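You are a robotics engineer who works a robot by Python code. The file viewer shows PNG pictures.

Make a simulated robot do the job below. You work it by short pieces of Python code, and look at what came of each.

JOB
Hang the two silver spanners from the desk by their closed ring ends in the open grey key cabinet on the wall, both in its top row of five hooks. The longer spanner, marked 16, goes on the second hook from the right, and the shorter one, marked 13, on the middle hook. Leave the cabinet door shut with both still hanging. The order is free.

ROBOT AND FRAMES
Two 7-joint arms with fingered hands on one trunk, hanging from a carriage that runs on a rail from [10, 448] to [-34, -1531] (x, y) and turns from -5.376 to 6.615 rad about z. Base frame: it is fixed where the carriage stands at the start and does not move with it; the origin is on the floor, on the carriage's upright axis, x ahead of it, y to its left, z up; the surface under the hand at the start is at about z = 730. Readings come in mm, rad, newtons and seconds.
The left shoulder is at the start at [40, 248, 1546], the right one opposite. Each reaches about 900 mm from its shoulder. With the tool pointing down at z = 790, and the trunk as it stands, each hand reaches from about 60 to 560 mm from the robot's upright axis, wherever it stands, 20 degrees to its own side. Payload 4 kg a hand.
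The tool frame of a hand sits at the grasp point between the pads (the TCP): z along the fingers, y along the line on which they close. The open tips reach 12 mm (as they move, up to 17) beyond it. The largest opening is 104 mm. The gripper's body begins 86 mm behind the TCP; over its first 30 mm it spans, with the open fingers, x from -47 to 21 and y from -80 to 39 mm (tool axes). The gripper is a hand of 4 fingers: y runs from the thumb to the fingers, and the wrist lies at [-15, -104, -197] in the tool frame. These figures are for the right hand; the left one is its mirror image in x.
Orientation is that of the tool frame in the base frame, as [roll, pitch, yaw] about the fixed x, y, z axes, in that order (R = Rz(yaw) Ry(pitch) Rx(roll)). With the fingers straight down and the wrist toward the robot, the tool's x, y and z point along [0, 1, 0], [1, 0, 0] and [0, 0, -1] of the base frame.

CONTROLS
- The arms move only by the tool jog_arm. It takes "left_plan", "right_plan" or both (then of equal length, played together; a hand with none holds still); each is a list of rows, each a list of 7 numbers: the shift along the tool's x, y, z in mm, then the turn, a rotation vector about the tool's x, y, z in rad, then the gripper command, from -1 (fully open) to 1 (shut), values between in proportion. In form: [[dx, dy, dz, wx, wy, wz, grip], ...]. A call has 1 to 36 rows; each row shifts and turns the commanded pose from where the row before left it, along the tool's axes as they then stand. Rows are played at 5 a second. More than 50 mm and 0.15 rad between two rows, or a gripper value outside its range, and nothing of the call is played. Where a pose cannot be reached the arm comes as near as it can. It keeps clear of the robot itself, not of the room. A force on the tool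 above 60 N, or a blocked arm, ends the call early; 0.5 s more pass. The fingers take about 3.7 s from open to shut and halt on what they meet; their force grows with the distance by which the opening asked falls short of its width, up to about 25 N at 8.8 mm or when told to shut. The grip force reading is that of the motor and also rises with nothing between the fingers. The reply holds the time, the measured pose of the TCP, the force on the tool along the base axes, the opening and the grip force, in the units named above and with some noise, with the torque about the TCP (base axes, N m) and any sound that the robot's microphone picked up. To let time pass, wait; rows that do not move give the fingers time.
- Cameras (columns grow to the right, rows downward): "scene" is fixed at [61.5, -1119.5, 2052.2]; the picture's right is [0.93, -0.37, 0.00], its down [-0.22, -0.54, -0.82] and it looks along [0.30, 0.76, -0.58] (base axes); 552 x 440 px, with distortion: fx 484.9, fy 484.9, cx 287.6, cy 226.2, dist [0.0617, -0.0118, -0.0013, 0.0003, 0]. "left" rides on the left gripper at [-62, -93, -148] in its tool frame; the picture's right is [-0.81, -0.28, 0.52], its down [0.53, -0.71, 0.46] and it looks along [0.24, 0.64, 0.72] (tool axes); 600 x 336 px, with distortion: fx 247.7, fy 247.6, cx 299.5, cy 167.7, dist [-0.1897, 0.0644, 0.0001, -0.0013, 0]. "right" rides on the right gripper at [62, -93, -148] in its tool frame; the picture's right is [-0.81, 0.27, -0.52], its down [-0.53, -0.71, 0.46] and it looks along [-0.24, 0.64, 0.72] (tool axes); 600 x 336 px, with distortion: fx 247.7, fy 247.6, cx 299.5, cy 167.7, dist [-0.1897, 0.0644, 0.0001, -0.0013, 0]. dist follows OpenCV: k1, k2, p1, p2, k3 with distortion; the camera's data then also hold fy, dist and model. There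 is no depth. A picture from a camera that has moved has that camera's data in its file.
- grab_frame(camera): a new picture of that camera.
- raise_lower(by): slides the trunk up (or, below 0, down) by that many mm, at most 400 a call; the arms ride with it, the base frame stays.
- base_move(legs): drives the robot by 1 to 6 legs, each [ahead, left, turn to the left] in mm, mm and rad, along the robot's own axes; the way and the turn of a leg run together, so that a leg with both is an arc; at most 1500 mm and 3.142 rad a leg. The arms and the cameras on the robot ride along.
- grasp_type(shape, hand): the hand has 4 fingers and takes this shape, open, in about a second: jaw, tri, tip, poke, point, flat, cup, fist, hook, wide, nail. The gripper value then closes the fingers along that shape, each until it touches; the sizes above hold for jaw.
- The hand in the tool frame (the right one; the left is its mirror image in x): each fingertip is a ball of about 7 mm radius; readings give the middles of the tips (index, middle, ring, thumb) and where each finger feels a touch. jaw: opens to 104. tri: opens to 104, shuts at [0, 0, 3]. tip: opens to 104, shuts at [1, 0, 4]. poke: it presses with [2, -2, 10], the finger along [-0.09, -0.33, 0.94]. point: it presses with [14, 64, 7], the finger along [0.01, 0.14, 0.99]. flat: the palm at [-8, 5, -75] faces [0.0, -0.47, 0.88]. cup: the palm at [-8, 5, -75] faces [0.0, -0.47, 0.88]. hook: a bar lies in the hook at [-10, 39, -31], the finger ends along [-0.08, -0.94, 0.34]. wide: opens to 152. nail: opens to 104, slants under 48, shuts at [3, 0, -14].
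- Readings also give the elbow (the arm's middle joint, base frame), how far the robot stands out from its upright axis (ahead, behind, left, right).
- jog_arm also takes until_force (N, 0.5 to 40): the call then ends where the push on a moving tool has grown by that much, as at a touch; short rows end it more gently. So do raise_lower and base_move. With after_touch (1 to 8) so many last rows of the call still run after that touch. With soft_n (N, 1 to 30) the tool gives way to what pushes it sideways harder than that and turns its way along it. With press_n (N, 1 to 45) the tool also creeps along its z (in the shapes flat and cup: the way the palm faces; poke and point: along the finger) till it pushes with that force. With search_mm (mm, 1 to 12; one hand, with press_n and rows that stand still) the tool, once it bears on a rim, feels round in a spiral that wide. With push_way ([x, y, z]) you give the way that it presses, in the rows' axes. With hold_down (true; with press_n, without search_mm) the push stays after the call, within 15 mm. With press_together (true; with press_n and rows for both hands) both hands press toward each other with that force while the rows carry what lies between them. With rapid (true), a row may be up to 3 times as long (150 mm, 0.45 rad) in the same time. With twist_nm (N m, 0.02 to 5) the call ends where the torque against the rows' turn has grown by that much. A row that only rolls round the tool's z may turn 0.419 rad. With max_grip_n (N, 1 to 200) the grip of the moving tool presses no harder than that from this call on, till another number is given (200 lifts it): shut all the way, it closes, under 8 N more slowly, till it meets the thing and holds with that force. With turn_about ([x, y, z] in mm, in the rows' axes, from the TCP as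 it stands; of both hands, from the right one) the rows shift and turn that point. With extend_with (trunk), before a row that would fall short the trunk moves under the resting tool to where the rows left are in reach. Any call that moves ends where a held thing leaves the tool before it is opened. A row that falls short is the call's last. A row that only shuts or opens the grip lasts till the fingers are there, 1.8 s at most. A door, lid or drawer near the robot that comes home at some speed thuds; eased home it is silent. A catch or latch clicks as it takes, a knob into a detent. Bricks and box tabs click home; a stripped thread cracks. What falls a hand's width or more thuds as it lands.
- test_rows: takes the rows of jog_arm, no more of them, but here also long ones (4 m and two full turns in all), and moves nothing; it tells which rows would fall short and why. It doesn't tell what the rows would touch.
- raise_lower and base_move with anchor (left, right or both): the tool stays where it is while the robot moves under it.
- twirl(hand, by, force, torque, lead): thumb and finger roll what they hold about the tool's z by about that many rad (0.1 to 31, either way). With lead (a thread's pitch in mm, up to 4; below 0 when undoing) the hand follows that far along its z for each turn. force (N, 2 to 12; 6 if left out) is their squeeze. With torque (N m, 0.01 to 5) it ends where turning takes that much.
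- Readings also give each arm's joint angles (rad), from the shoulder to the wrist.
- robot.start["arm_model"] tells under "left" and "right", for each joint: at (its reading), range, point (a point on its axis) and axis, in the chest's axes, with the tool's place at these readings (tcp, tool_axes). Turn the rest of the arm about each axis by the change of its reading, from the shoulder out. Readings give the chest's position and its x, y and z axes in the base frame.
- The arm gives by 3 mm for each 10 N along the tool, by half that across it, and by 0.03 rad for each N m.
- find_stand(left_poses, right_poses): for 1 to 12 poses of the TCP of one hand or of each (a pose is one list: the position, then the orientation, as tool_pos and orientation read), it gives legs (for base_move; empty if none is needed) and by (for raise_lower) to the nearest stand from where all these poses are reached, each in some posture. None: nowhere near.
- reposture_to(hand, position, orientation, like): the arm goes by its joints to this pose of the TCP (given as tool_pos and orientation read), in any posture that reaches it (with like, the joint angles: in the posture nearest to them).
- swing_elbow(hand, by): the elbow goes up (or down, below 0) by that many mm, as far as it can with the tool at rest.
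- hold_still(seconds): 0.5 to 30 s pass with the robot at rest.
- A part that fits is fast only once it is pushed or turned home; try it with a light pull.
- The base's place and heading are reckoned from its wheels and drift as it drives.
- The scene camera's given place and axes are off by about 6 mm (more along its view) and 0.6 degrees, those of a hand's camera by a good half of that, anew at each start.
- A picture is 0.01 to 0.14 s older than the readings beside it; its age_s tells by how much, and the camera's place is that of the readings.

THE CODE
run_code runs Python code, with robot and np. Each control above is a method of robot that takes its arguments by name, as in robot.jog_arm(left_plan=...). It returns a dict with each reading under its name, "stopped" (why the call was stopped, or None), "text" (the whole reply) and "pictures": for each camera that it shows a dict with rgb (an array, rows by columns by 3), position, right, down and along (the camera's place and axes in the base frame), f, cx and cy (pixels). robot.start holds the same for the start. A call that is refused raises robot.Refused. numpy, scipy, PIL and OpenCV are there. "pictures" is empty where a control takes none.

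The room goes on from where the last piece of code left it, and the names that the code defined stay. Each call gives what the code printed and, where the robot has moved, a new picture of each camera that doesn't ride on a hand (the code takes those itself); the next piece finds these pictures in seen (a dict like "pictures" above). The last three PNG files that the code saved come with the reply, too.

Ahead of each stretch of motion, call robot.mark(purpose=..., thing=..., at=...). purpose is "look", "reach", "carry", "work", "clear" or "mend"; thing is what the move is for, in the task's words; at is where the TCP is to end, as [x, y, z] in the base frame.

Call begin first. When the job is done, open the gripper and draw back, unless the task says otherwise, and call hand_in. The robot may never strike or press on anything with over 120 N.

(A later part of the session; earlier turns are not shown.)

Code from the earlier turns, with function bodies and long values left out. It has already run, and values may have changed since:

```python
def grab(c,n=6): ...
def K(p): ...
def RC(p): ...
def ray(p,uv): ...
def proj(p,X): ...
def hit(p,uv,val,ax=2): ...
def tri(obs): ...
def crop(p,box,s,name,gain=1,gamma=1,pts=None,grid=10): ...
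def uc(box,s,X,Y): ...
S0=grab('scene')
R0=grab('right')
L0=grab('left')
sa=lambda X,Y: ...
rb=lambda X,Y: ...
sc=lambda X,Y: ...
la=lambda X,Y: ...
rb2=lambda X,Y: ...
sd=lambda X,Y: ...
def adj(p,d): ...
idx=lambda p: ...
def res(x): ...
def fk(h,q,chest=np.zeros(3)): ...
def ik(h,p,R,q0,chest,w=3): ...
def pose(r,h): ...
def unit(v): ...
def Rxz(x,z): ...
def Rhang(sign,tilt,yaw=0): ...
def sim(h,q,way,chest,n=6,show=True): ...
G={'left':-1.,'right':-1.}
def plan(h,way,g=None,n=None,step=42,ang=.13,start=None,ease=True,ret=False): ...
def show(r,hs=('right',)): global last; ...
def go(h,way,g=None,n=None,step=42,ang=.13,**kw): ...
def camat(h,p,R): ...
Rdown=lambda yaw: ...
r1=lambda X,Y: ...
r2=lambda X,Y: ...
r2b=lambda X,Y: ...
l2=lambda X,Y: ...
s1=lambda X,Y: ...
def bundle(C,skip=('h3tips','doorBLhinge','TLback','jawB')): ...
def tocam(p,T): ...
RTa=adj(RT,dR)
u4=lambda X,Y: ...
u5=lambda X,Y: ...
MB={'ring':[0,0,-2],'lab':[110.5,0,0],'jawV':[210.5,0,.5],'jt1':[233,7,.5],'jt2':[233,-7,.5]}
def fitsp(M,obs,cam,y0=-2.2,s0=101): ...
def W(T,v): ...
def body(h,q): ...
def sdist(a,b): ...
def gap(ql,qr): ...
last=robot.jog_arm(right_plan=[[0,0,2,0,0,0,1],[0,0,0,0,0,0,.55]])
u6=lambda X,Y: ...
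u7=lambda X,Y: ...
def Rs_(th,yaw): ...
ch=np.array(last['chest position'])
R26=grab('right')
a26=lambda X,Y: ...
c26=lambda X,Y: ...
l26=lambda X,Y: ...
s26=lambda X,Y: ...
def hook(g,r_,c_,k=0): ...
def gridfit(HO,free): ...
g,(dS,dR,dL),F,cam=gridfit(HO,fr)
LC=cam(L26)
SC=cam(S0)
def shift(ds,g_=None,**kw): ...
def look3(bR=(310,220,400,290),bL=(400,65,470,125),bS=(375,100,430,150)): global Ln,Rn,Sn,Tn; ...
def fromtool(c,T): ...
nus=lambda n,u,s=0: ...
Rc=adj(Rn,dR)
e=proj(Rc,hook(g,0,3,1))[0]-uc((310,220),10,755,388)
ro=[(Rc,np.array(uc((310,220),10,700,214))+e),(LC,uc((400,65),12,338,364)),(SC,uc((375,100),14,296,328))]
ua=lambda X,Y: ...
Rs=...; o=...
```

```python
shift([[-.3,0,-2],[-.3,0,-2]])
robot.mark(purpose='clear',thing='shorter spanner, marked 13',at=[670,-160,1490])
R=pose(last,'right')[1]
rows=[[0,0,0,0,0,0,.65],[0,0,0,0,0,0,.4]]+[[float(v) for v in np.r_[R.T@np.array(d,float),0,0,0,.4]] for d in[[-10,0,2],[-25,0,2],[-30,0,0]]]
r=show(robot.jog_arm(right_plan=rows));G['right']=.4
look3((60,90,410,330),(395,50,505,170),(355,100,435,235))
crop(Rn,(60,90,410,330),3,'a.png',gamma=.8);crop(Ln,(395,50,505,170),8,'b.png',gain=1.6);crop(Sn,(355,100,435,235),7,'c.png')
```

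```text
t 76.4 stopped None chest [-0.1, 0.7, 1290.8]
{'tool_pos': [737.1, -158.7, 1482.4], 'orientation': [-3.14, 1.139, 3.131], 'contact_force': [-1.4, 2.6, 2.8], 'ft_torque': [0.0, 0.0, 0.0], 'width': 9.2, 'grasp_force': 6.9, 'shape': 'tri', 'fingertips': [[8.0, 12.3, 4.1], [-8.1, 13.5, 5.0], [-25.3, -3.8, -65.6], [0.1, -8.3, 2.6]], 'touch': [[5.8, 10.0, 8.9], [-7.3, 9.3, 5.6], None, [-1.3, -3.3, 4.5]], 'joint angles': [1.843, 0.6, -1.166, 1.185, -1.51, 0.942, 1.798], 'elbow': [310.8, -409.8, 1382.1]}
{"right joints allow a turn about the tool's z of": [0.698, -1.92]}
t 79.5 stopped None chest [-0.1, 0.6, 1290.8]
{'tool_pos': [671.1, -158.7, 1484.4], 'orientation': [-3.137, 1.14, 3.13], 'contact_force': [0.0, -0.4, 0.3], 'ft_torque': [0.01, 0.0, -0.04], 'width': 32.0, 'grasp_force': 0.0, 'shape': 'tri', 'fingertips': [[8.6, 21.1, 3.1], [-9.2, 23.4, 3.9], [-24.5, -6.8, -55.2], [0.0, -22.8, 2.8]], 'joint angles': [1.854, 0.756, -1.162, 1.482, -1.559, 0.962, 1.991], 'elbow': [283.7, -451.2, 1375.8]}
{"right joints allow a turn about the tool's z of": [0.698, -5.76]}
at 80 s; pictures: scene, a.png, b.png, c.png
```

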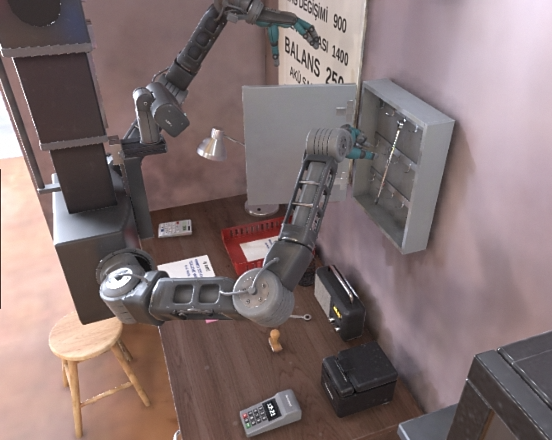

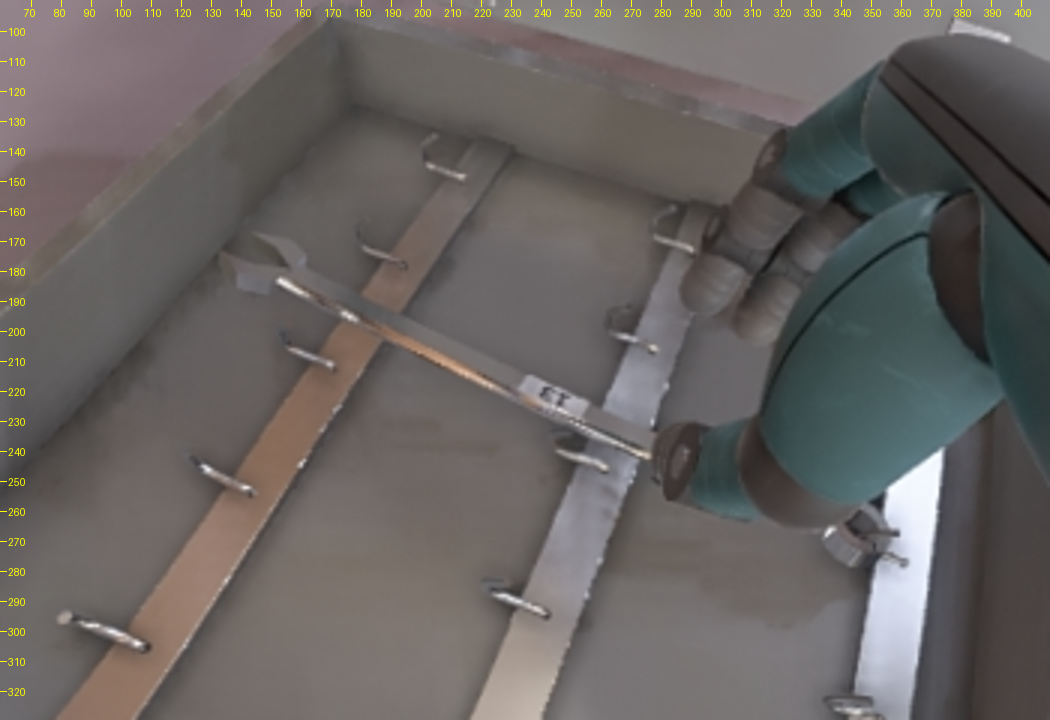

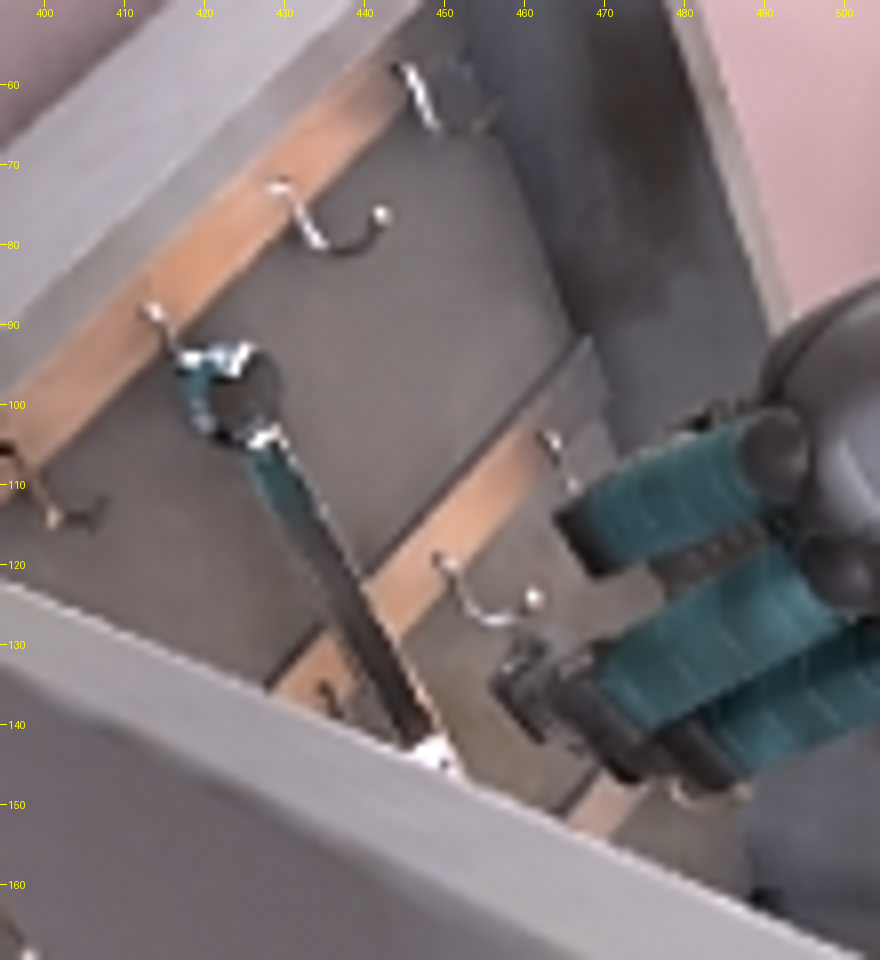

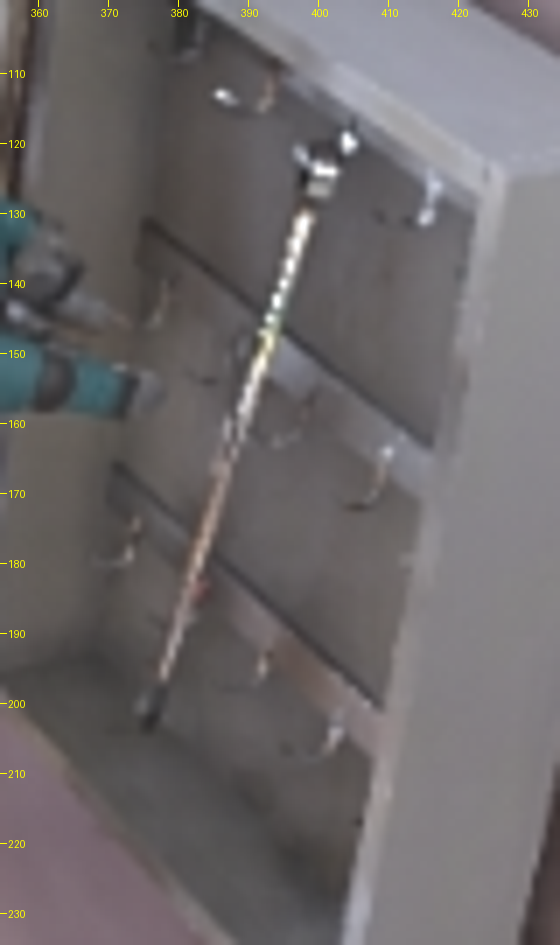

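```python
Rc=adj(Rn,dR)
es=[proj(Rc,hook(g,*k))[0]-uc((60,90),3,*u) for k,u in[((0,3,1),(903,563)),((1,3,1),(606,469)),((2,3,1),(333,366)),((1,4,1),(546,615)),((2,5,0),(65,619))]];print(np.round(es,1));e=np.mean(es[:4],0)
print('label',tri([(Rc,ua(553,398)),(LC,uc((395,50),8,438,765))]))
print('jawV',tri([(Rc,ua(285,270)),(SC,uc((355,100),7,158,688))]))
print('jawtips',tri([(Rc,ua(235,243)),(SC,uc((355,100),7,147,727))]))
crop(Rn,(120,150,290,260),7,'a.png',gamma=.8,gain=1.3);crop(Sn,(360,145,410,215),14,'b.png',pts=proj(SC,[hook(g,r_,3) for r_ in range(3)]))
print('front edges',tri([(cam(R0),rb(1014,468)[1]),(LC,l2(822,57)[1]),(SC,sa(583,330)[1])]),tri([(SC,s1(145,92)[1]),(LC,l2(165,675)[1]),(cam(L0),la(212,267)[1])]),tri([(Rc,ua(332,17)),(SC,sa(143,760)[1]),(cam(R0),rb(120,625)[1])]))
print('back corner',tri([(Rc,ua(352,104)),(SC,sa(236,738)[1]),(cam(R0),rb(198,562)[1])]))
```

```text
[[1.  1. ]
 [0.  1.4]
 [0.3 2.2]
 [0.7 1.1]
 [0.4 1.8]]
label (array([ 734. , -152.7, 1437.7]), [1.7, 1.7])
jawV (array([ 720.5, -147.5, 1331.7]), [2.3, 2.3])
jawtips (array([ 719.2, -145. , 1310.5]), [0.8, 0.8])
front edges (array([ 714.2, -305.7, 1610.2]), [0.7, 0.9, 0.9]) (array([ 720.3,   -7.2, 1610. ]), [0.5, 0.6, 0.2]) (array([ 721.1,  -18.2, 1260.7]), [1.7, 1.3, 0.5])
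back corner (array([ 772.4,  -21.6, 1262.8]), [0.4, 0.3, 0.7])
at 80 s; pictures: a.png, b.png
```

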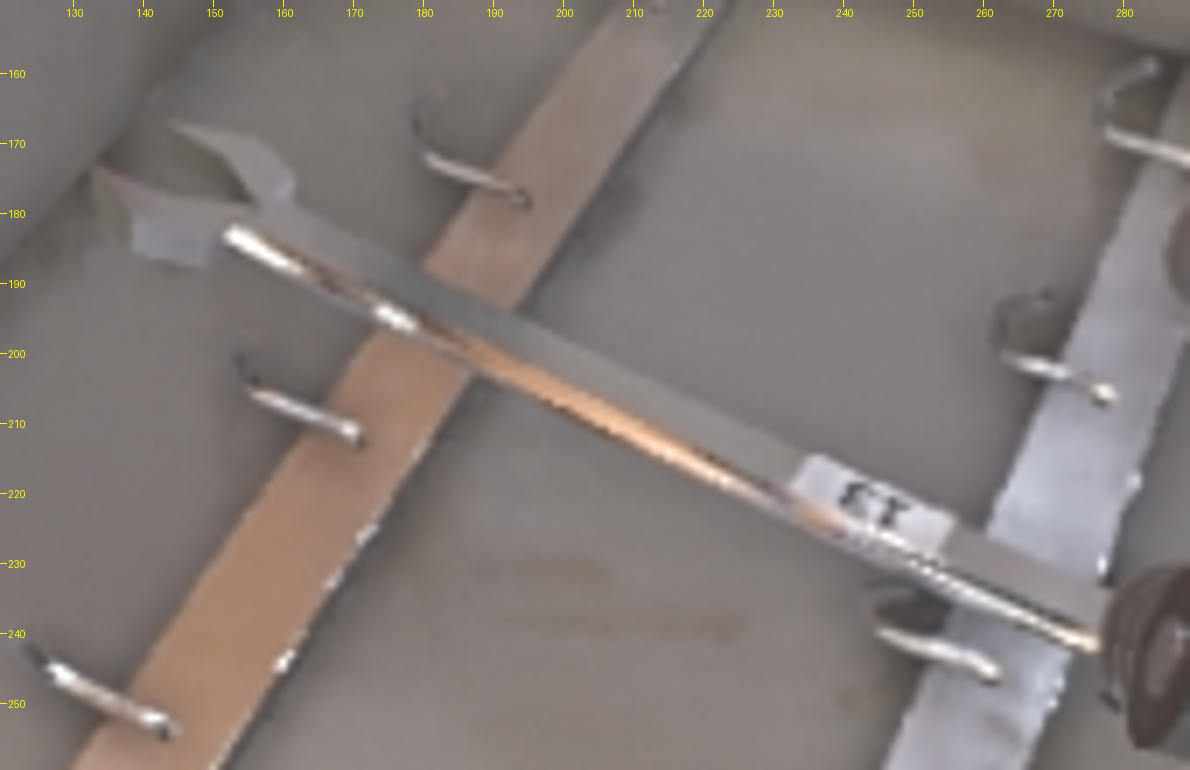

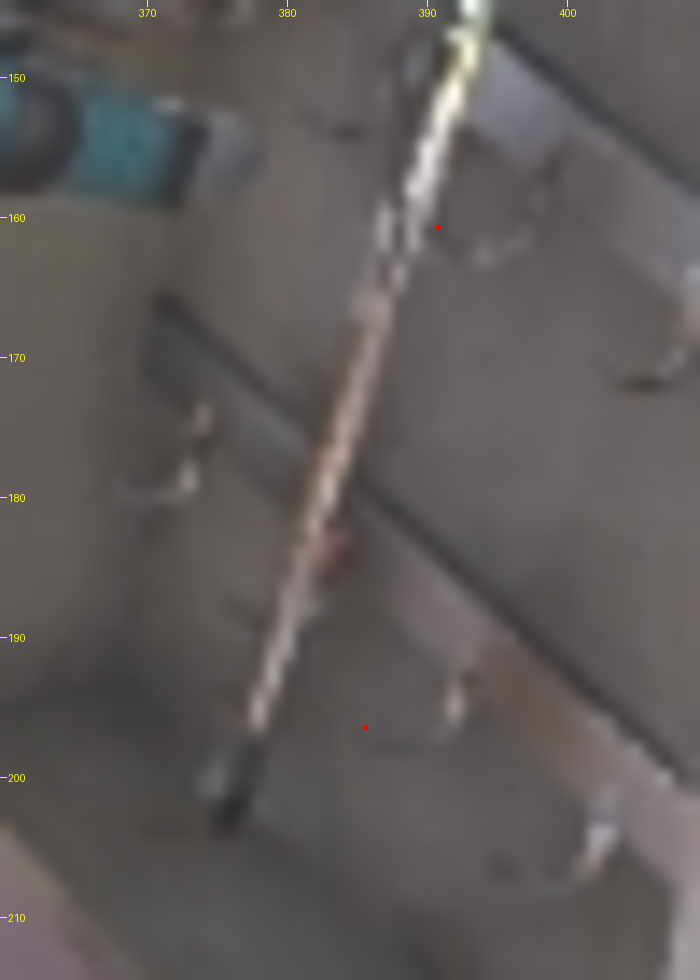

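```python
Sd=adj(S0,np.array([0.2771,2.2325,11.8637,-0.0046,0.0016,-0.0087]))
crop(S0,(285,245,405,420),6,'a.png')
for n,u in dict(radio_fr=(345,341),radio_fl=(315,291),cup=(305,280),printer_fl=(322,387),printer_fr=(339,417),stamp=(276,349)).items():print(n,hit(Sd,u,730).round())
for n,u in dict(radio_fl=(91,196),radio_fr=(138,227)).items():print(n,hit(cam(R0),u,730).round())
rA=np.array([604,25,740.]);jA=hit(Sd,sc(365,190)[1],737);uA=unit(np.r_[(jA-rA)[:2],0]);print(jA,uA,np.linalg.norm(jA-rA))
RA=Rxz(uA,[0,0,-1])
wayA=[([590,-165,1380],Rhang(-1,35,-3)),([560,-120,1120],Rhang(-1,60,-14)),([585,-20,900],Rhang(-1,84,-26)),([598,22,800],RA)]
q=sim('right',np.array(last['right_joint angles']),wayA+[([604,25,741],RA)],ch)
print(robot.test_rows(right_plan=plan('right',wayA+[([604,25,741],RA)]))['text'])
```

```text
radio_fr [ 687. -120.  730.]
radio_fl [693. 148. 730.]
cup [682. 222. 730.]
printer_fl [ 532. -261.  730.]
printer_fr [ 535. -374.  730.]
stamp [449. -66. 730.]
radio_fl [671. 111. 730.]
radio_fr [ 658. -104.  730.]
[386.26839575 146.33640063 737.        ] [-0.87351886  0.48679031  0.        ] 249.27609914609204
[ 590 -165 1380] turn 0.19 q [ 1.77  0.99 -1.2   1.89 -1.59  0.98  2.29] err 0.0 elbow [ 235. -504. 1341.] wrist [ 432. -261. 1505.]
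[ 560 -120 1120] turn 0.48 q [ 1.48  0.94 -1.44  2.01 -1.9   0.88  2.8 ] err 0.0 elbow [ 255. -492. 1274.] wrist [ 452. -201. 1298.]
[585 -20 900] turn 0.47 q [ 1.18  0.5  -1.54  1.45 -1.89  0.72  2.96] err 0.0 elbow [ 316. -377. 1177.] wrist [ 534. -111. 1098.]
[598  22 800] turn 0.12 q [ 1.03  0.25 -1.52  1.01 -1.73  0.61  2.74] err 0.0 elbow [ 317. -297. 1127.] wrist [560. -77. 997.]
[604  25 741] turn 0.0 q [ 0.94  0.09 -1.45  0.69 -1.6   0.57  2.44] err 0.0 elbow [ 304. -246. 1101.] wrist [566. -74. 938.]
every row is in reach
right fingertips at the last pose, as now bent (base frame): [[604.0, 47.0, 737.0], [621.0, 39.0, 736.0], [620.0, 5.0, 795.0], [590.0, 3.0, 739.0]]
at 80 s; pictures: scene, a.png
```

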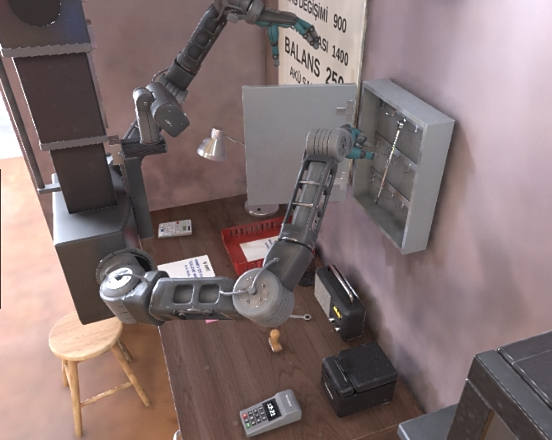

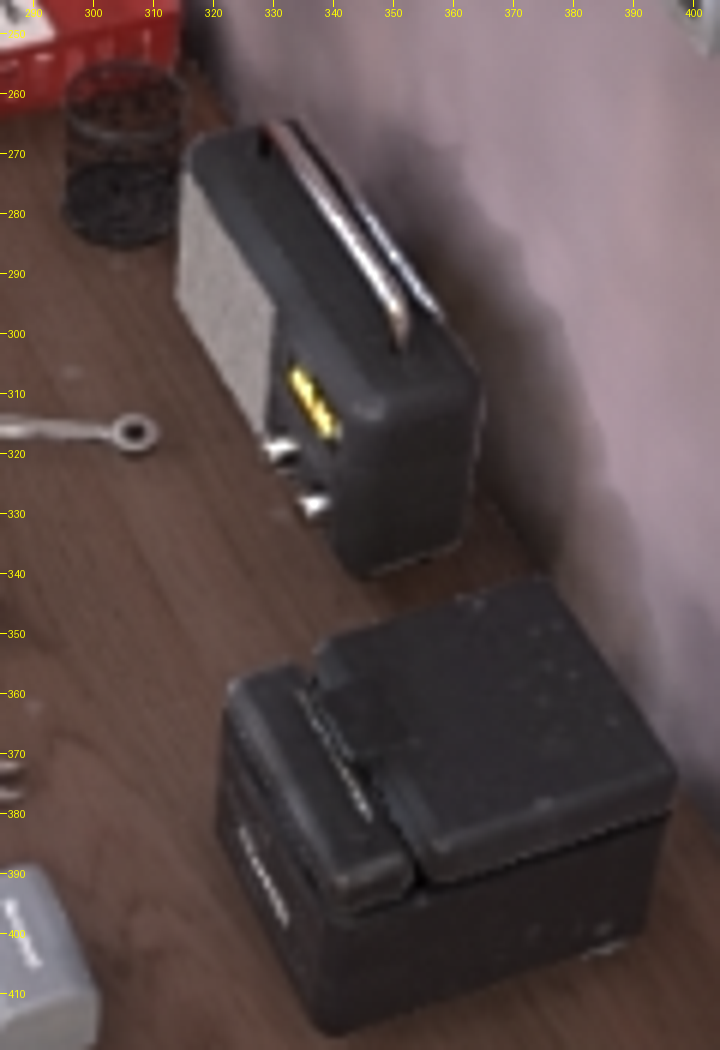

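```python
robot.mark(purpose='reach',thing='longer spanner, marked 16',at=[604,25,741])
wayA=[([600,-165,1390],Rhang(-1,33,-3)),([560,-120,1120],Rhang(-1,60,-14)),([578,-15,890],Rhang(-1,84,-26)),([594,24,790],RA)]
go('right',wayA,g=.15,step=46,ang=.13)
R30=grab('right');T30=pose(last,'right');print(last['stands out'])
crop(R30,(0,0,600,336),2,'a.png',gamma=.9,grid=50);crop(R30,(220,190,320,280),10,'b.png',gamma=.9)
```

```text
t 83.6 stopped None chest [-0.1, 0.6, 1290.3]
{'tool_pos': [590.5, 22.5, 791.2], 'orientation': [-3.135, -0.007, 2.629], 'contact_force': [0.4, -0.4, -0.6], 'ft_torque': [-0.04, 0.01, -0.01], 'width': 44.0, 'grasp_force': 0.0, 'shape': 'tri', 'fingertips': [[9.1, 28.8, 4.1], [-8.9, 29.2, 4.1], [-24.5, -6.8, -55.2], [0.2, -29.3, 2.3]], 'joint angles': [1.005, 0.241, -1.501, 1.009, -1.766, 0.62, 2.754], 'elbow': [315.2, -294.2, 1118.8]}
{"right joints allow a turn about the tool's z of": [0.0, -0.524]}
[665.0, 94.0, 433.0, 369.0]
at 84 s; pictures: scene, a.png, b.png
```

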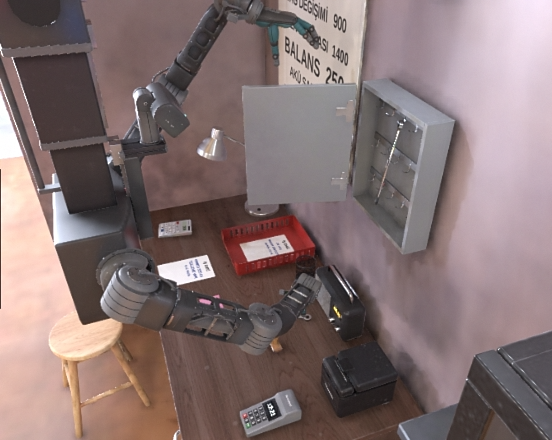

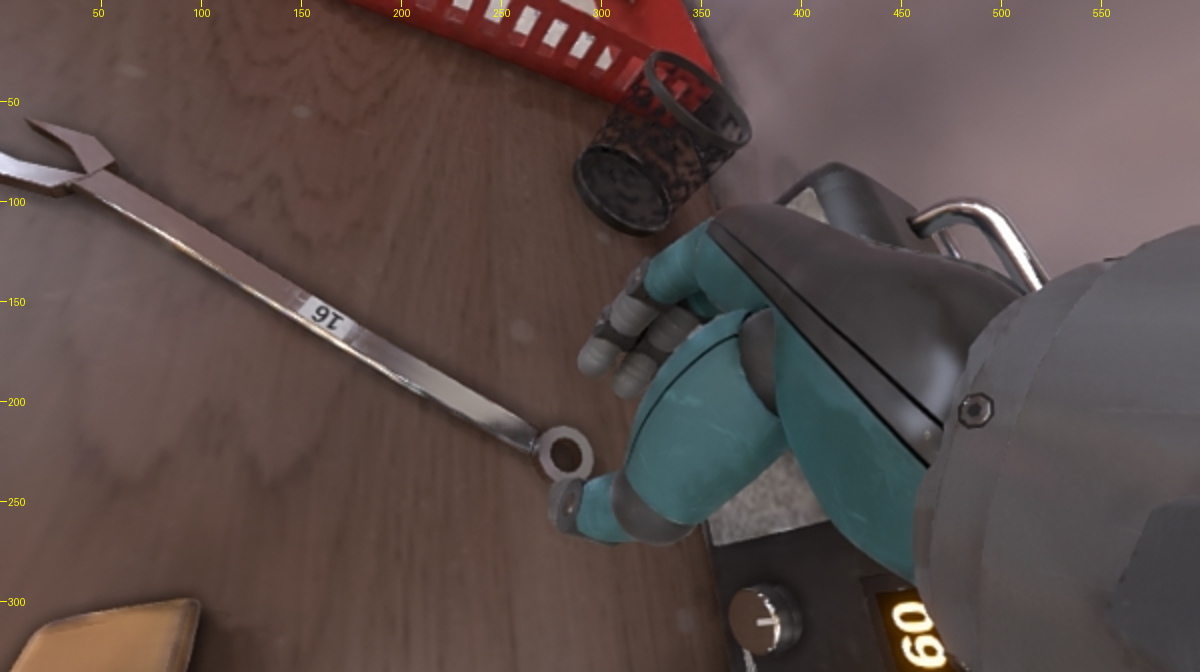

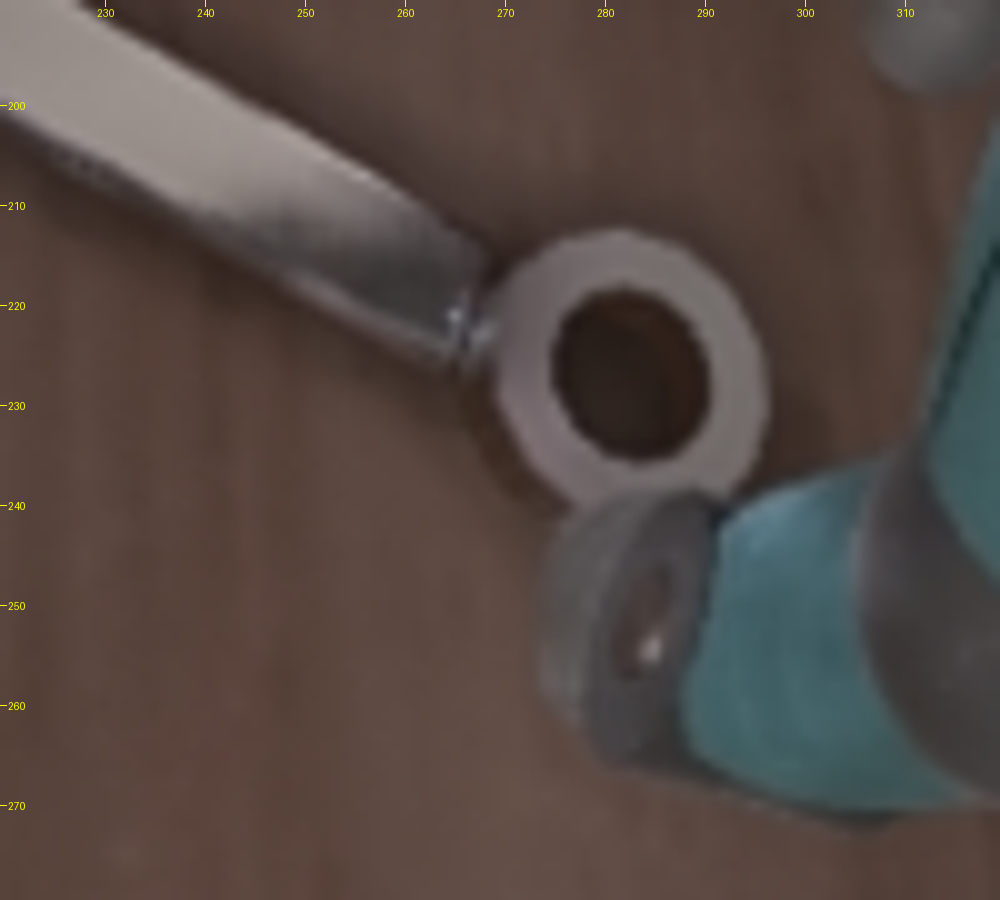

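```python
dRm=(dR+np.array([-0.9676,0.6332,1.8376,0.0005,0.0068,0.0009]))/2
Rc=adj(R30,dRm);ub=lambda X,Y:uc((220,190),10,X,Y)
for z in(738,740,742):
    c_=hit(Rc,ub(631,374),z);print(z,c_.round(1),[np.linalg.norm(hit(Rc,ub(*u),z)-c_).round(1) for u in[(494,365),(620,229),(768,390),(552,368),(710,382),(625,287),(638,462)]],np.linalg.norm((hit(Rc,ub(463,420),730)-c_)[:2]),np.linalg.norm((hit(Rc,ub(510,495),730)-c_)[:2]))
print('lab',hit(Rc,(162.5,158.3),737),'jawV',hit(Rc,(42.5,87),736.5),'tip',hit(Rc,(12.5,58.5),736))
print('radio',hit(Rc,(357,273),733),hit(Rc,(366,334),733))
crop(R30,(240,195,305,250),15,'b.png',gamma=.6);crop(R30,(0,40,200,190),5,'a.png',gamma=.8)
```

```text
738 [606.3  28.  738. ] [np.float64(14.0), np.float64(14.3), np.float64(14.8), np.float64(8.2), np.float64(8.4), np.float64(8.5), np.float64(8.4)] 14.032389689407848 13.608138005103903
740 [605.1  27.5 740. ] [np.float64(13.9), np.float64(14.1), np.float64(14.7), np.float64(8.1), np.float64(8.4), np.float64(8.4), np.float64(8.3)] 12.846389057535836 12.421678166821382
742 [604.   26.9 742. ] [np.float64(13.7), np.float64(14.0), np.float64(14.5), np.float64(8.0), np.float64(8.3), np.float64(8.3), np.float64(8.2)] 11.673205590029635 11.24842311177738
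lab [498.84633979  87.0837795  737.        ] jawV [402.85940851 140.11987727 736.5       ] tip [383.78330105 162.22713465 736.        ]
radio [691.15864372 -24.46233961 733.        ] [685.41909305 -85.48438811 733.        ]
at 84 s; pictures: b.png, a.png
```

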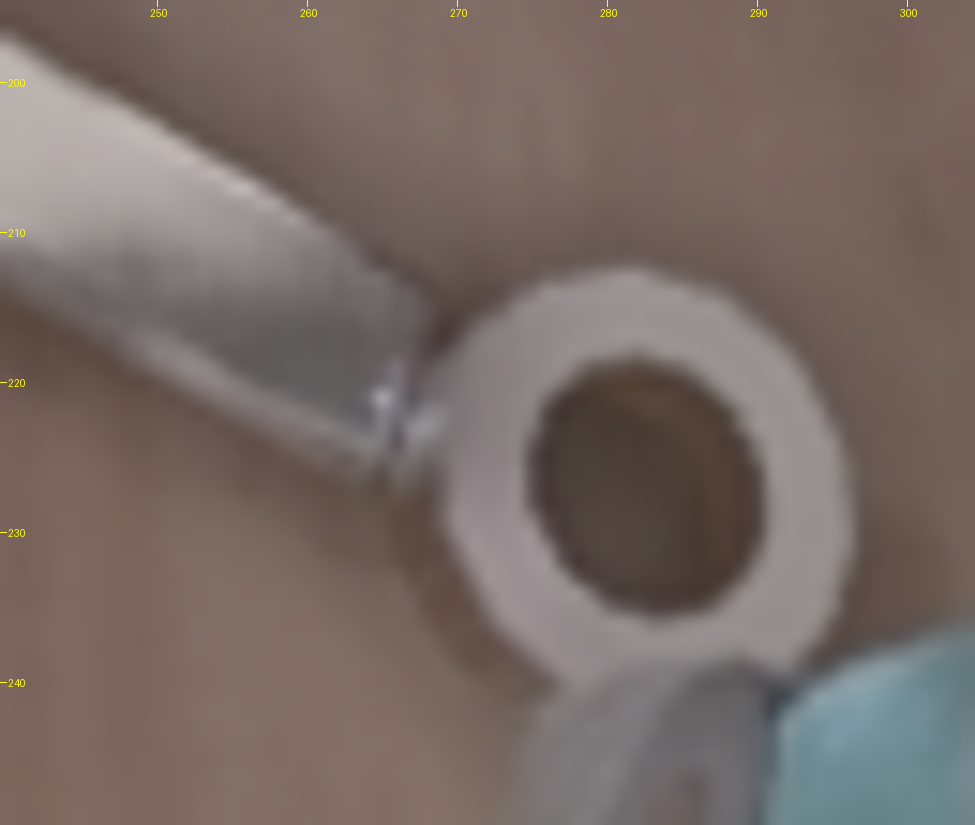

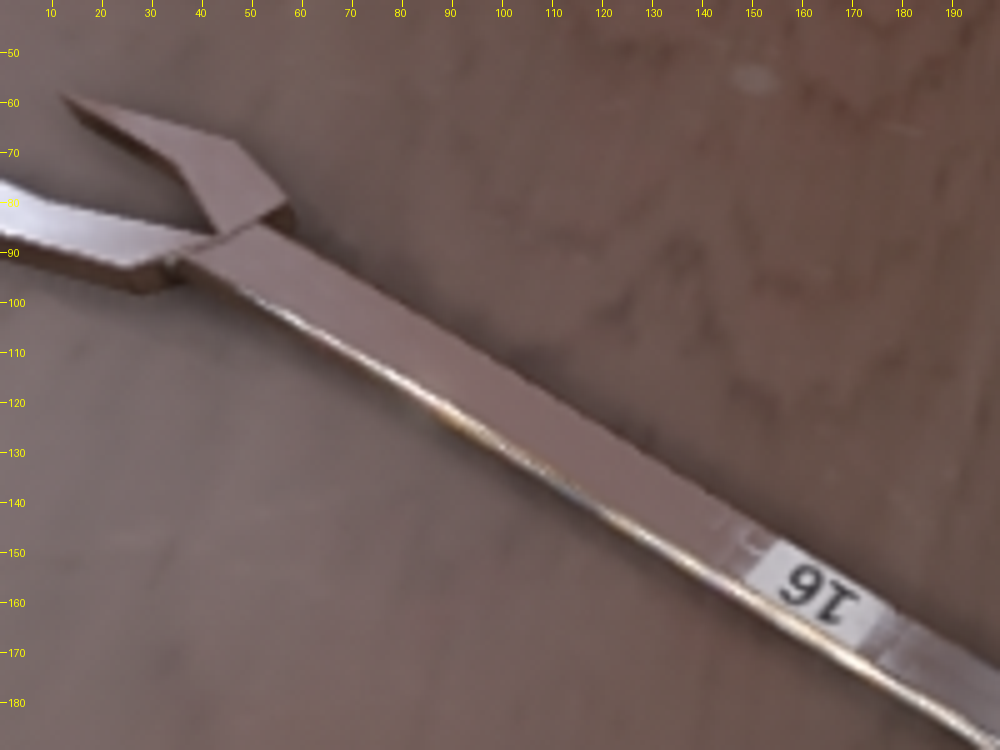

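```python
def circ(c,R_,r,n=24):
    t=np.linspace(0,2*np.pi,n,endpoint=False);return c+(R_@np.array([r*np.cos(t),r*np.sin(t),0*t])).T
c_=hit(Rc,ub(631,374),738.5)
crop(R30,(255,205,305,250),20,'a.png',gamma=.9,gain=2,pts=proj(Rc,np.r_[circ(c_,np.eye(3),14.3),circ(c_-[0,0,8.5],np.eye(3),14.3),circ(c_-[0,0,8.5],np.eye(3),8.3)]))
Rb_=np.array([[-0.239,0.046,0.97],[0.049,0.998,-0.036],[-0.97,0.039,-0.241]])
crop(R26,(345,225,395,270),20,'b.png',gamma=.7,pts=proj(cam(R26),np.r_[circ(F['ring'],Rb_,11.8),circ(F['ring']+7*Rb_[:,2],Rb_,11.8)]))
crop(R30,(130,135,200,195),15,'c.png',gamma=.7,pts=proj(Rc,[hit(Rc,(162.5,158.3),736)+a*RA[:,0]+b*RA[:,1]+[0,0,c] for a in(-12,0,12) for b,c in[(7,0),(-7,0),(-7,-5)]]))
```

```text
at 84 s; pictures: a.png, b.png, c.png
```

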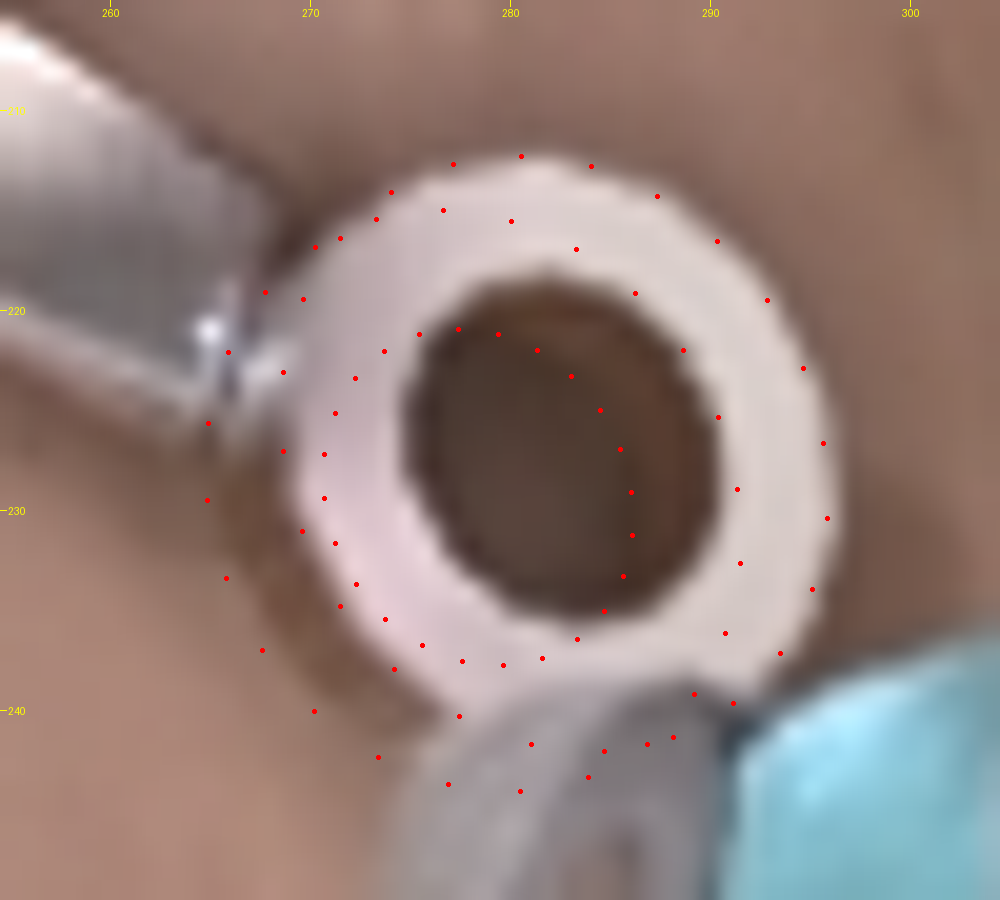

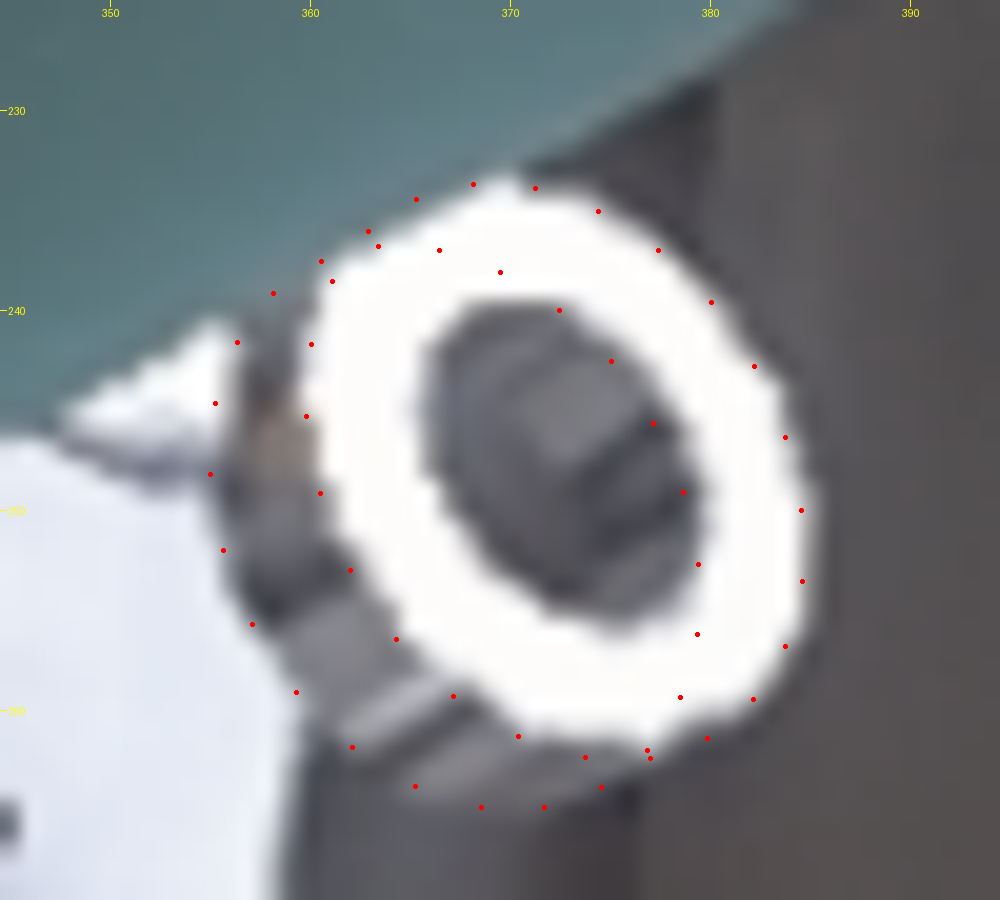

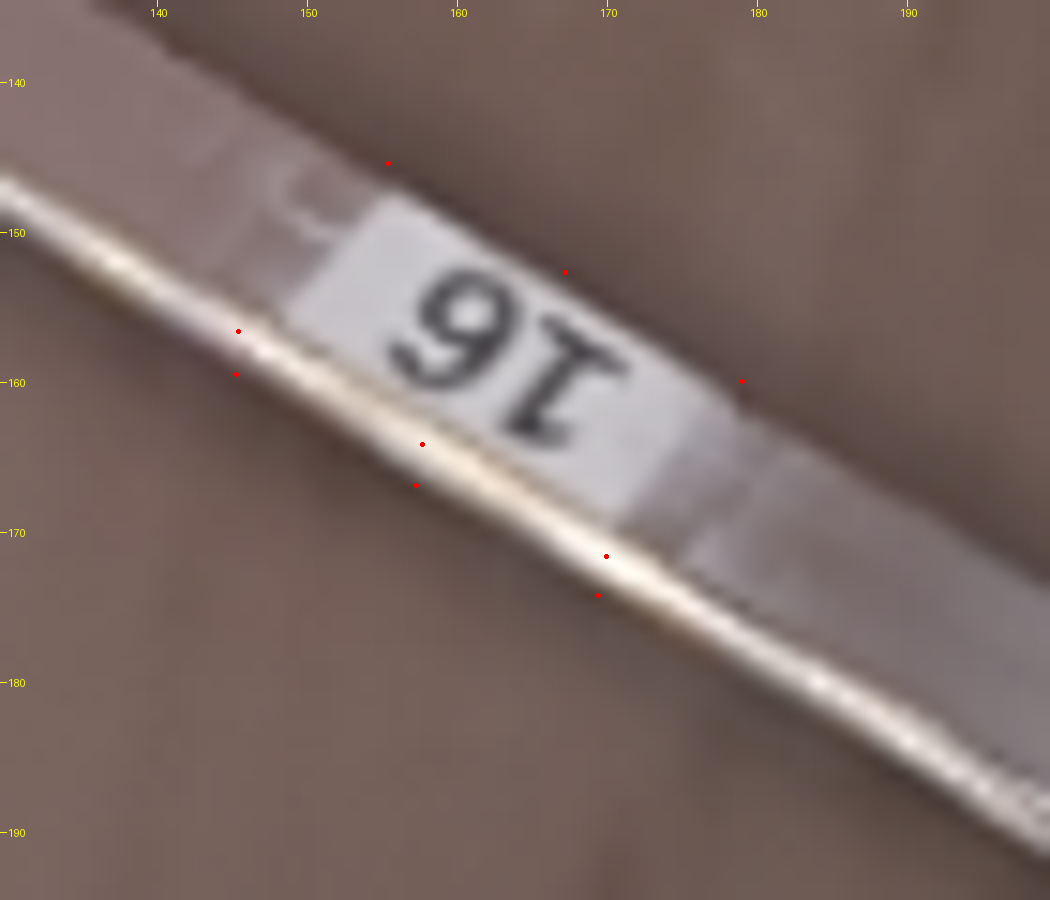

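```python
rA=hit(Rc,ub(631,374),737);jA=hit(Rc,(43.3,86.3),735);lA=hit(Rc,(162.5,158.3),735.5);uA=unit(np.r_[(jA-rA)[:2],0]);RA=Rxz(uA,[0,0,-1]);print(rA,jA,lA,uA,np.linalg.norm(jA-rA),np.linalg.norm(lA-rA))
tp=rA+uA*24-RA@np.array([2.4,-2,0]);tp[2]=728;print(tp)
robot.mark(purpose='reach',thing='longer spanner, marked 16',at=tp.tolist())
last=robot.grasp_type(shape='nail',hand='right')
rows=plan('right',[(tp+[0,0,28],RA),(tp,RA)],n=7,g=.55)
for x,g_ in zip(rows,[.15,.3,.45]):x[6]=g_
r=show(robot.jog_arm(right_plan=[[0,0,0,0,0,0,0]]+rows));G['right']=.55
R31=grab('right');T31=pose(last,'right')
crop(R31,(110,70,430,310),4,'a.png',gamma=.8,pts=proj(RTa,[[x,-2,T31[0][2]-736] for x in range(-20,130,20)]))
```

```text
[606.81813167  28.2598274  737.        ] [402.3885273  142.24291102 735.        ] [498.88472542  87.92624515 735.5       ] [-0.87341064  0.48698445  0.        ] 234.06752550342927 123.3367406435534
[588.92643073  40.52551276 728.        ]
t 87.9 stopped None chest [-0.2, 0.6, 1290.2]
{'tool_pos': [590.2, 41.1, 725.9], 'orientation': [3.14, -0.002, 2.638], 'contact_force': [0.4, -0.6, -0.7], 'ft_torque': [0.01, 0.05, 0.0], 'width': 23.8, 'grasp_force': 0.0, 'shape': 'nail', 'fingertips': [[3.1, 18.4, -13.7], [-10.2, -3.3, -46.5], [-25.1, -6.9, -55.9], [2.2, -19.7, -15.0]], 'joint angles': [0.902, 0.052, -1.44, 0.67, -1.644, 0.545, 2.457], 'elbow': [299.6, -235.3, 1091.2]}
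{"right joints allow a turn about the tool's z of": [0.0, 0.0]}
at 88 s; pictures: scene, a.png
```

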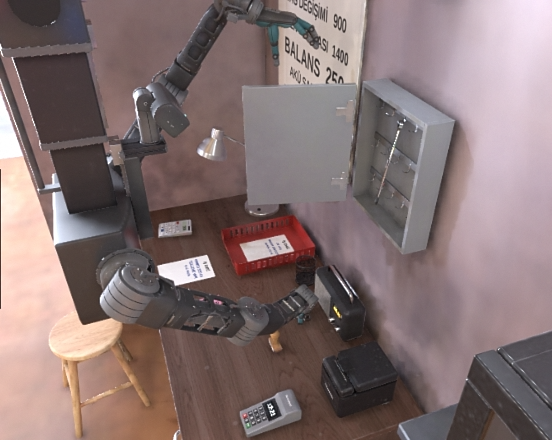

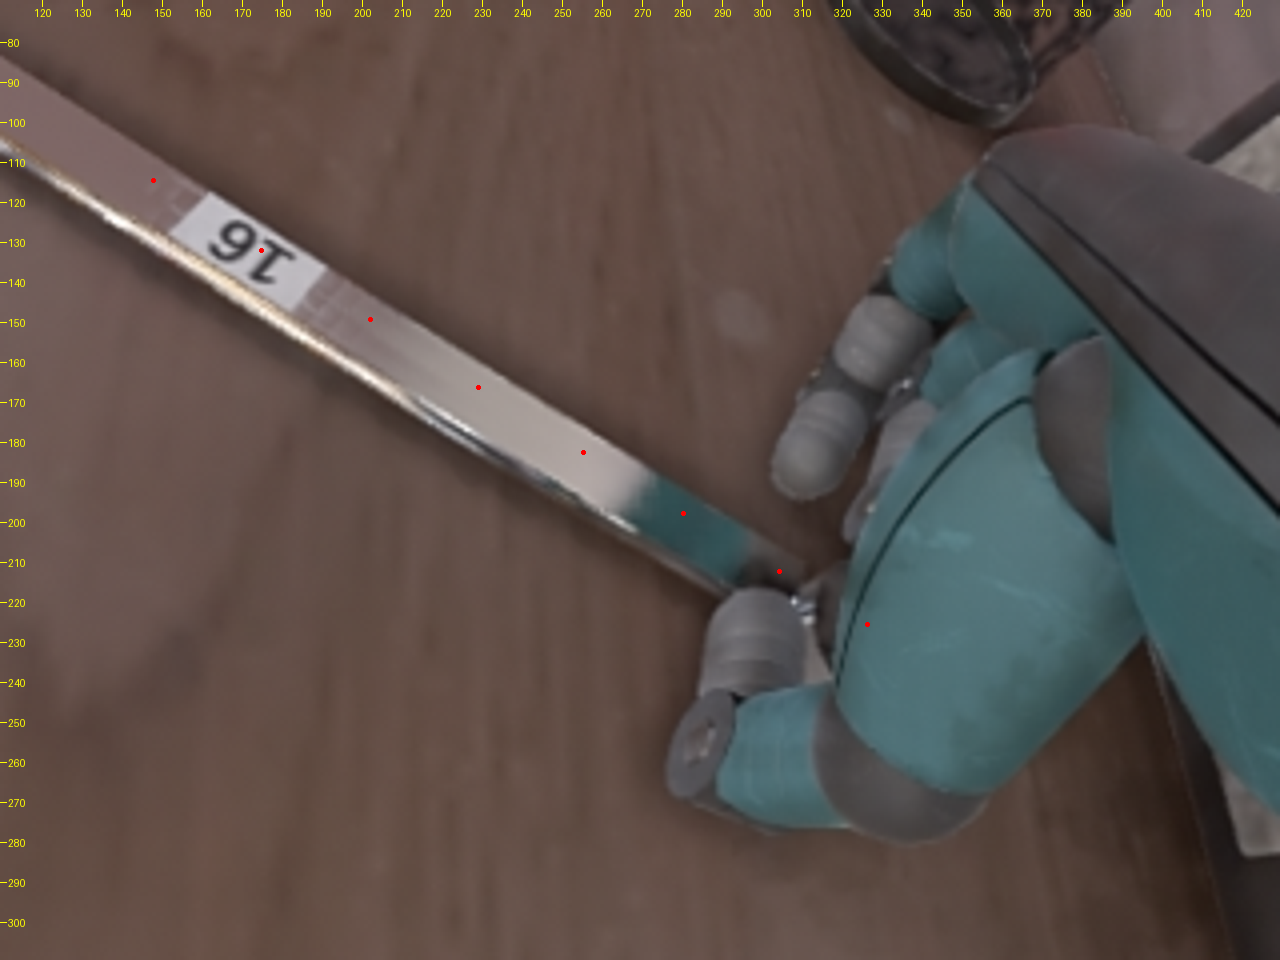

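```python
r=show(robot.jog_arm(right_plan=[[0,0,2,0,0,0,.55]]+[[0,0,0,0,0,0,.55]]*4,press_n=4))
r=show(robot.jog_arm(right_plan=[[0,0,0,0,0,0,1]]*3,press_n=4,max_grip_n=5));G['right']=1.
R32=grab('right');T32=pose(last,'right')
crop(R32,(0,0,400,290),3,'a.png',gamma=.8);crop(R32,(270,170,330,250),12,'b.png',gamma=.7)
p,R=T32;tip=np.array([238.,-3,p[2]-730.5]);tipW=p+R@tip;y0=np.degrees(np.arctan2(R[1,0],R[0,0]));print(tipW,y0)
wayU=[]
for th in np.arange(6,79,6):
    s_=th/78;Rk=Rs_(th,y0+8*s_**2);xy=p[:2]+np.array([-35,-10])*s_
    wayU.append((np.r_[xy,730.-(Rk@tip)[2]],Rk))
wayV=[([552,-5,1040],Rs_(89,166)),([585,-140,1250],Rs_(90,175)),([655,-205,1470],Rs_(90,179)),([700,-209,1531],Rs_(90,179))]
q=sim('right',np.array(last['right_joint angles']),wayU+wayV,ch,n=3)
print(robot.test_rows(right_plan=plan('right',wayU+wayV))['text'])
```

```text
t 89.4 stopped None chest [-0.1, 0.6, 1290.3]
{'tool_pos': [591.3, 40.2, 722.8], 'orientation': [3.138, 0.001, 2.636], 'contact_force': [-2.0, -1.4, 4.9], 'mean force': [-0.8, 0.17, 3.59], 'ft_torque': [0.04, 0.04, 0.04], 'width': 23.9, 'grasp_force': 0.1, 'shape': 'nail', 'fingertips': [[1.9, 18.0, -14.0], [-10.2, -3.3, -46.5], [-25.1, -6.9, -55.9], [3.6, -19.7, -15.3]], 'touch': [[6.1, 14.6, -7.6], None, None, [2.0, -18.5, -8.1]], 'joint angles': [0.895, 0.035, -1.426, 0.634, -1.625, 0.541, 2.416], 'elbow': [298.1, -230.5, 1091.6]}
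{"right joints allow a turn about the tool's z of": [0.0, 0.0]}
t 91.1 stopped None chest [0.1, 0.6, 1290.3]
{'tool_pos': [591.6, 40.6, 722.7], 'orientation': [3.133, -0.001, 2.638], 'contact_force': [-0.4, -0.4, 5.6], 'mean force': [0.03, 0.21, 3.78], 'ft_torque': [0.09, 0.01, 0.03], 'width': 12.5, 'grasp_force': 5.0, 'shape': 'nail', 'fingertips': [[3.2, 12.4, -14.1], [-8.7, -4.2, -55.2], [-25.6, -6.3, -63.0], [1.7, -13.7, -16.1]], 'touch': [[1.8, 10.1, -9.0], None, None, [3.1, -8.9, -13.2]], 'joint angles': [0.892, 0.037, -1.424, 0.635, -1.623, 0.538, 2.414], 'elbow': [296.2, -229.9, 1089.5]}
{"right joints allow a turn about the tool's z of": [0.0, 0.0]}
[381.67352841 152.76294171 730.71193048] 151.14626635551116
[589.  40. 747.] turn 0.11 q [ 0.95  0.15 -1.54  0.91 -1.94  0.5   2.81] err 0.0 elbow [ 304. -267. 1101.] wrist [534. -49. 945.]
[586.  39. 772.] turn 0.1 q [ 0.88  0.22 -1.41  1.09 -2.31  0.6   3.  ] err 0.1 elbow [ 293. -287. 1089.] wrist [513. -40. 968.]
[584.  38. 796.] turn 0.1 q [ 0.75  0.23 -1.21  1.24 -2.59  0.74  3.  ] err 0.0 elbow [ 268. -293. 1063.] wrist [493. -31. 988.]
[581.  38. 820.] turn 0.1 q [ 0.68  0.23 -1.12  1.36 -2.78  0.83  3.  ] err 0.0 elbow [ 252. -295. 1048.] wrist [ 473.  -23. 1006.]
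[578.  37. 842.] turn 0.1 q [ 0.67  0.25 -1.12  1.45 -2.86  0.88  3.  ] err 8.0 elbow [ 249. -302. 1047.] wrist [ 460.  -20. 1024.]
[575.  36. 864.] turn 0.11 q [ 0.72  0.29 -1.17  1.51 -2.86  0.91  3.  ] err 25.2 elbow [ 260. -314. 1059.] wrist [ 456.  -21. 1044.]
[573.  35. 883.] turn 0.11 q [ 0.78  0.33 -1.22  1.57 -2.86  0.93  3.  ] err 41.8 elbow [ 270. -325. 1074.] wrist [ 451.  -22. 1063.]
[570.  34. 902.] turn 0.11 q [ 0.85  0.36 -1.27  1.63 -2.86  0.96  3.  ] err 58.0 elbow [ 281. -334. 1089.] wrist [ 446.  -22. 1081.]
[567.  34. 918.] turn 0.11 q [ 0.92  0.38 -1.33  1.67 -2.86  0.98  3.  ] err 74.0 elbow [ 292. -341. 1107.] wrist [ 440.  -21. 1098.]
[565.  33. 932.] turn 0.11 q [ 0.99  0.4  -1.39  1.72 -2.86  1.    3.  ] err 90.1 elbow [ 302. -347. 1125.] wrist [ 434.  -20. 1112.]
[562.  32. 944.] turn 0.11 q [ 1.06  0.42 -1.46  1.75 -2.86  1.02  3.  ] err 106.4 elbow [ 312. -351. 1144.] wrist [ 428.  -19. 1125.]
[559.  31. 954.] turn 0.11 q [ 1.14  0.42 -1.52  1.78 -2.86  1.03  3.  ] err 123.3 elbow [ 321. -353. 1164.] wrist [ 422.  -16. 1137.]
[557.  31. 961.] turn 0.11 q [ 1.22  0.42 -1.59  1.81 -2.86  1.04  3.  ] err 141.0 elbow [ 329. -353. 1184.] wrist [ 416.  -14. 1146.]
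[ 552   -5 1040] turn 0.23 q [ 1.42  0.61 -1.66  2.06 -2.86  1.    3.  ] err 144.8 elbow [ 320. -408. 1247.] wrist [ 388.  -64. 1208.]
[ 585 -140 1250] turn 0.16 q [ 0.28 -0.06 -0.04  2.27 -2.57  1.09  1.23] err 0.5 elbow [ 160. -228.  989.] wrist [ 379. -227. 1265.]
[ 655 -205 1470] turn 0.07 q [ 1.04  0.07  0.1   1.82 -2.39  1.41  1.35] err 0.0 elbow [ 335. -275. 1155.] wrist [ 456. -306. 1485.]
[ 700 -209 1531] turn 0.0 q [ 1.27  0.08  0.08  1.53 -2.39  1.36  1.3 ] err 0.0 elbow [ 358. -277. 1225.] wrist [ 501. -310. 1546.]
right hand would fall short: row 5, 6, 7, 8, 9, 10, 11, 12, 23, 24, 25, 26, 27, 28 (row 5: joint 5, 7 at its end (1 is at the shoulder); short by 16.0 mm and 0.087 rad; another posture of the arm reaches the last pose; with extend_with the robot looks for a place from which the rows are in reach)
right fingertips at the last pose, as now bent (base frame): [[685.0, -193.0, 1526.0], [643.0, -208.0, 1538.0], [635.0, -210.0, 1554.0], [682.0, -219.0, 1527.0]]
at 91 s; pictures: scene, a.png, b.png
```

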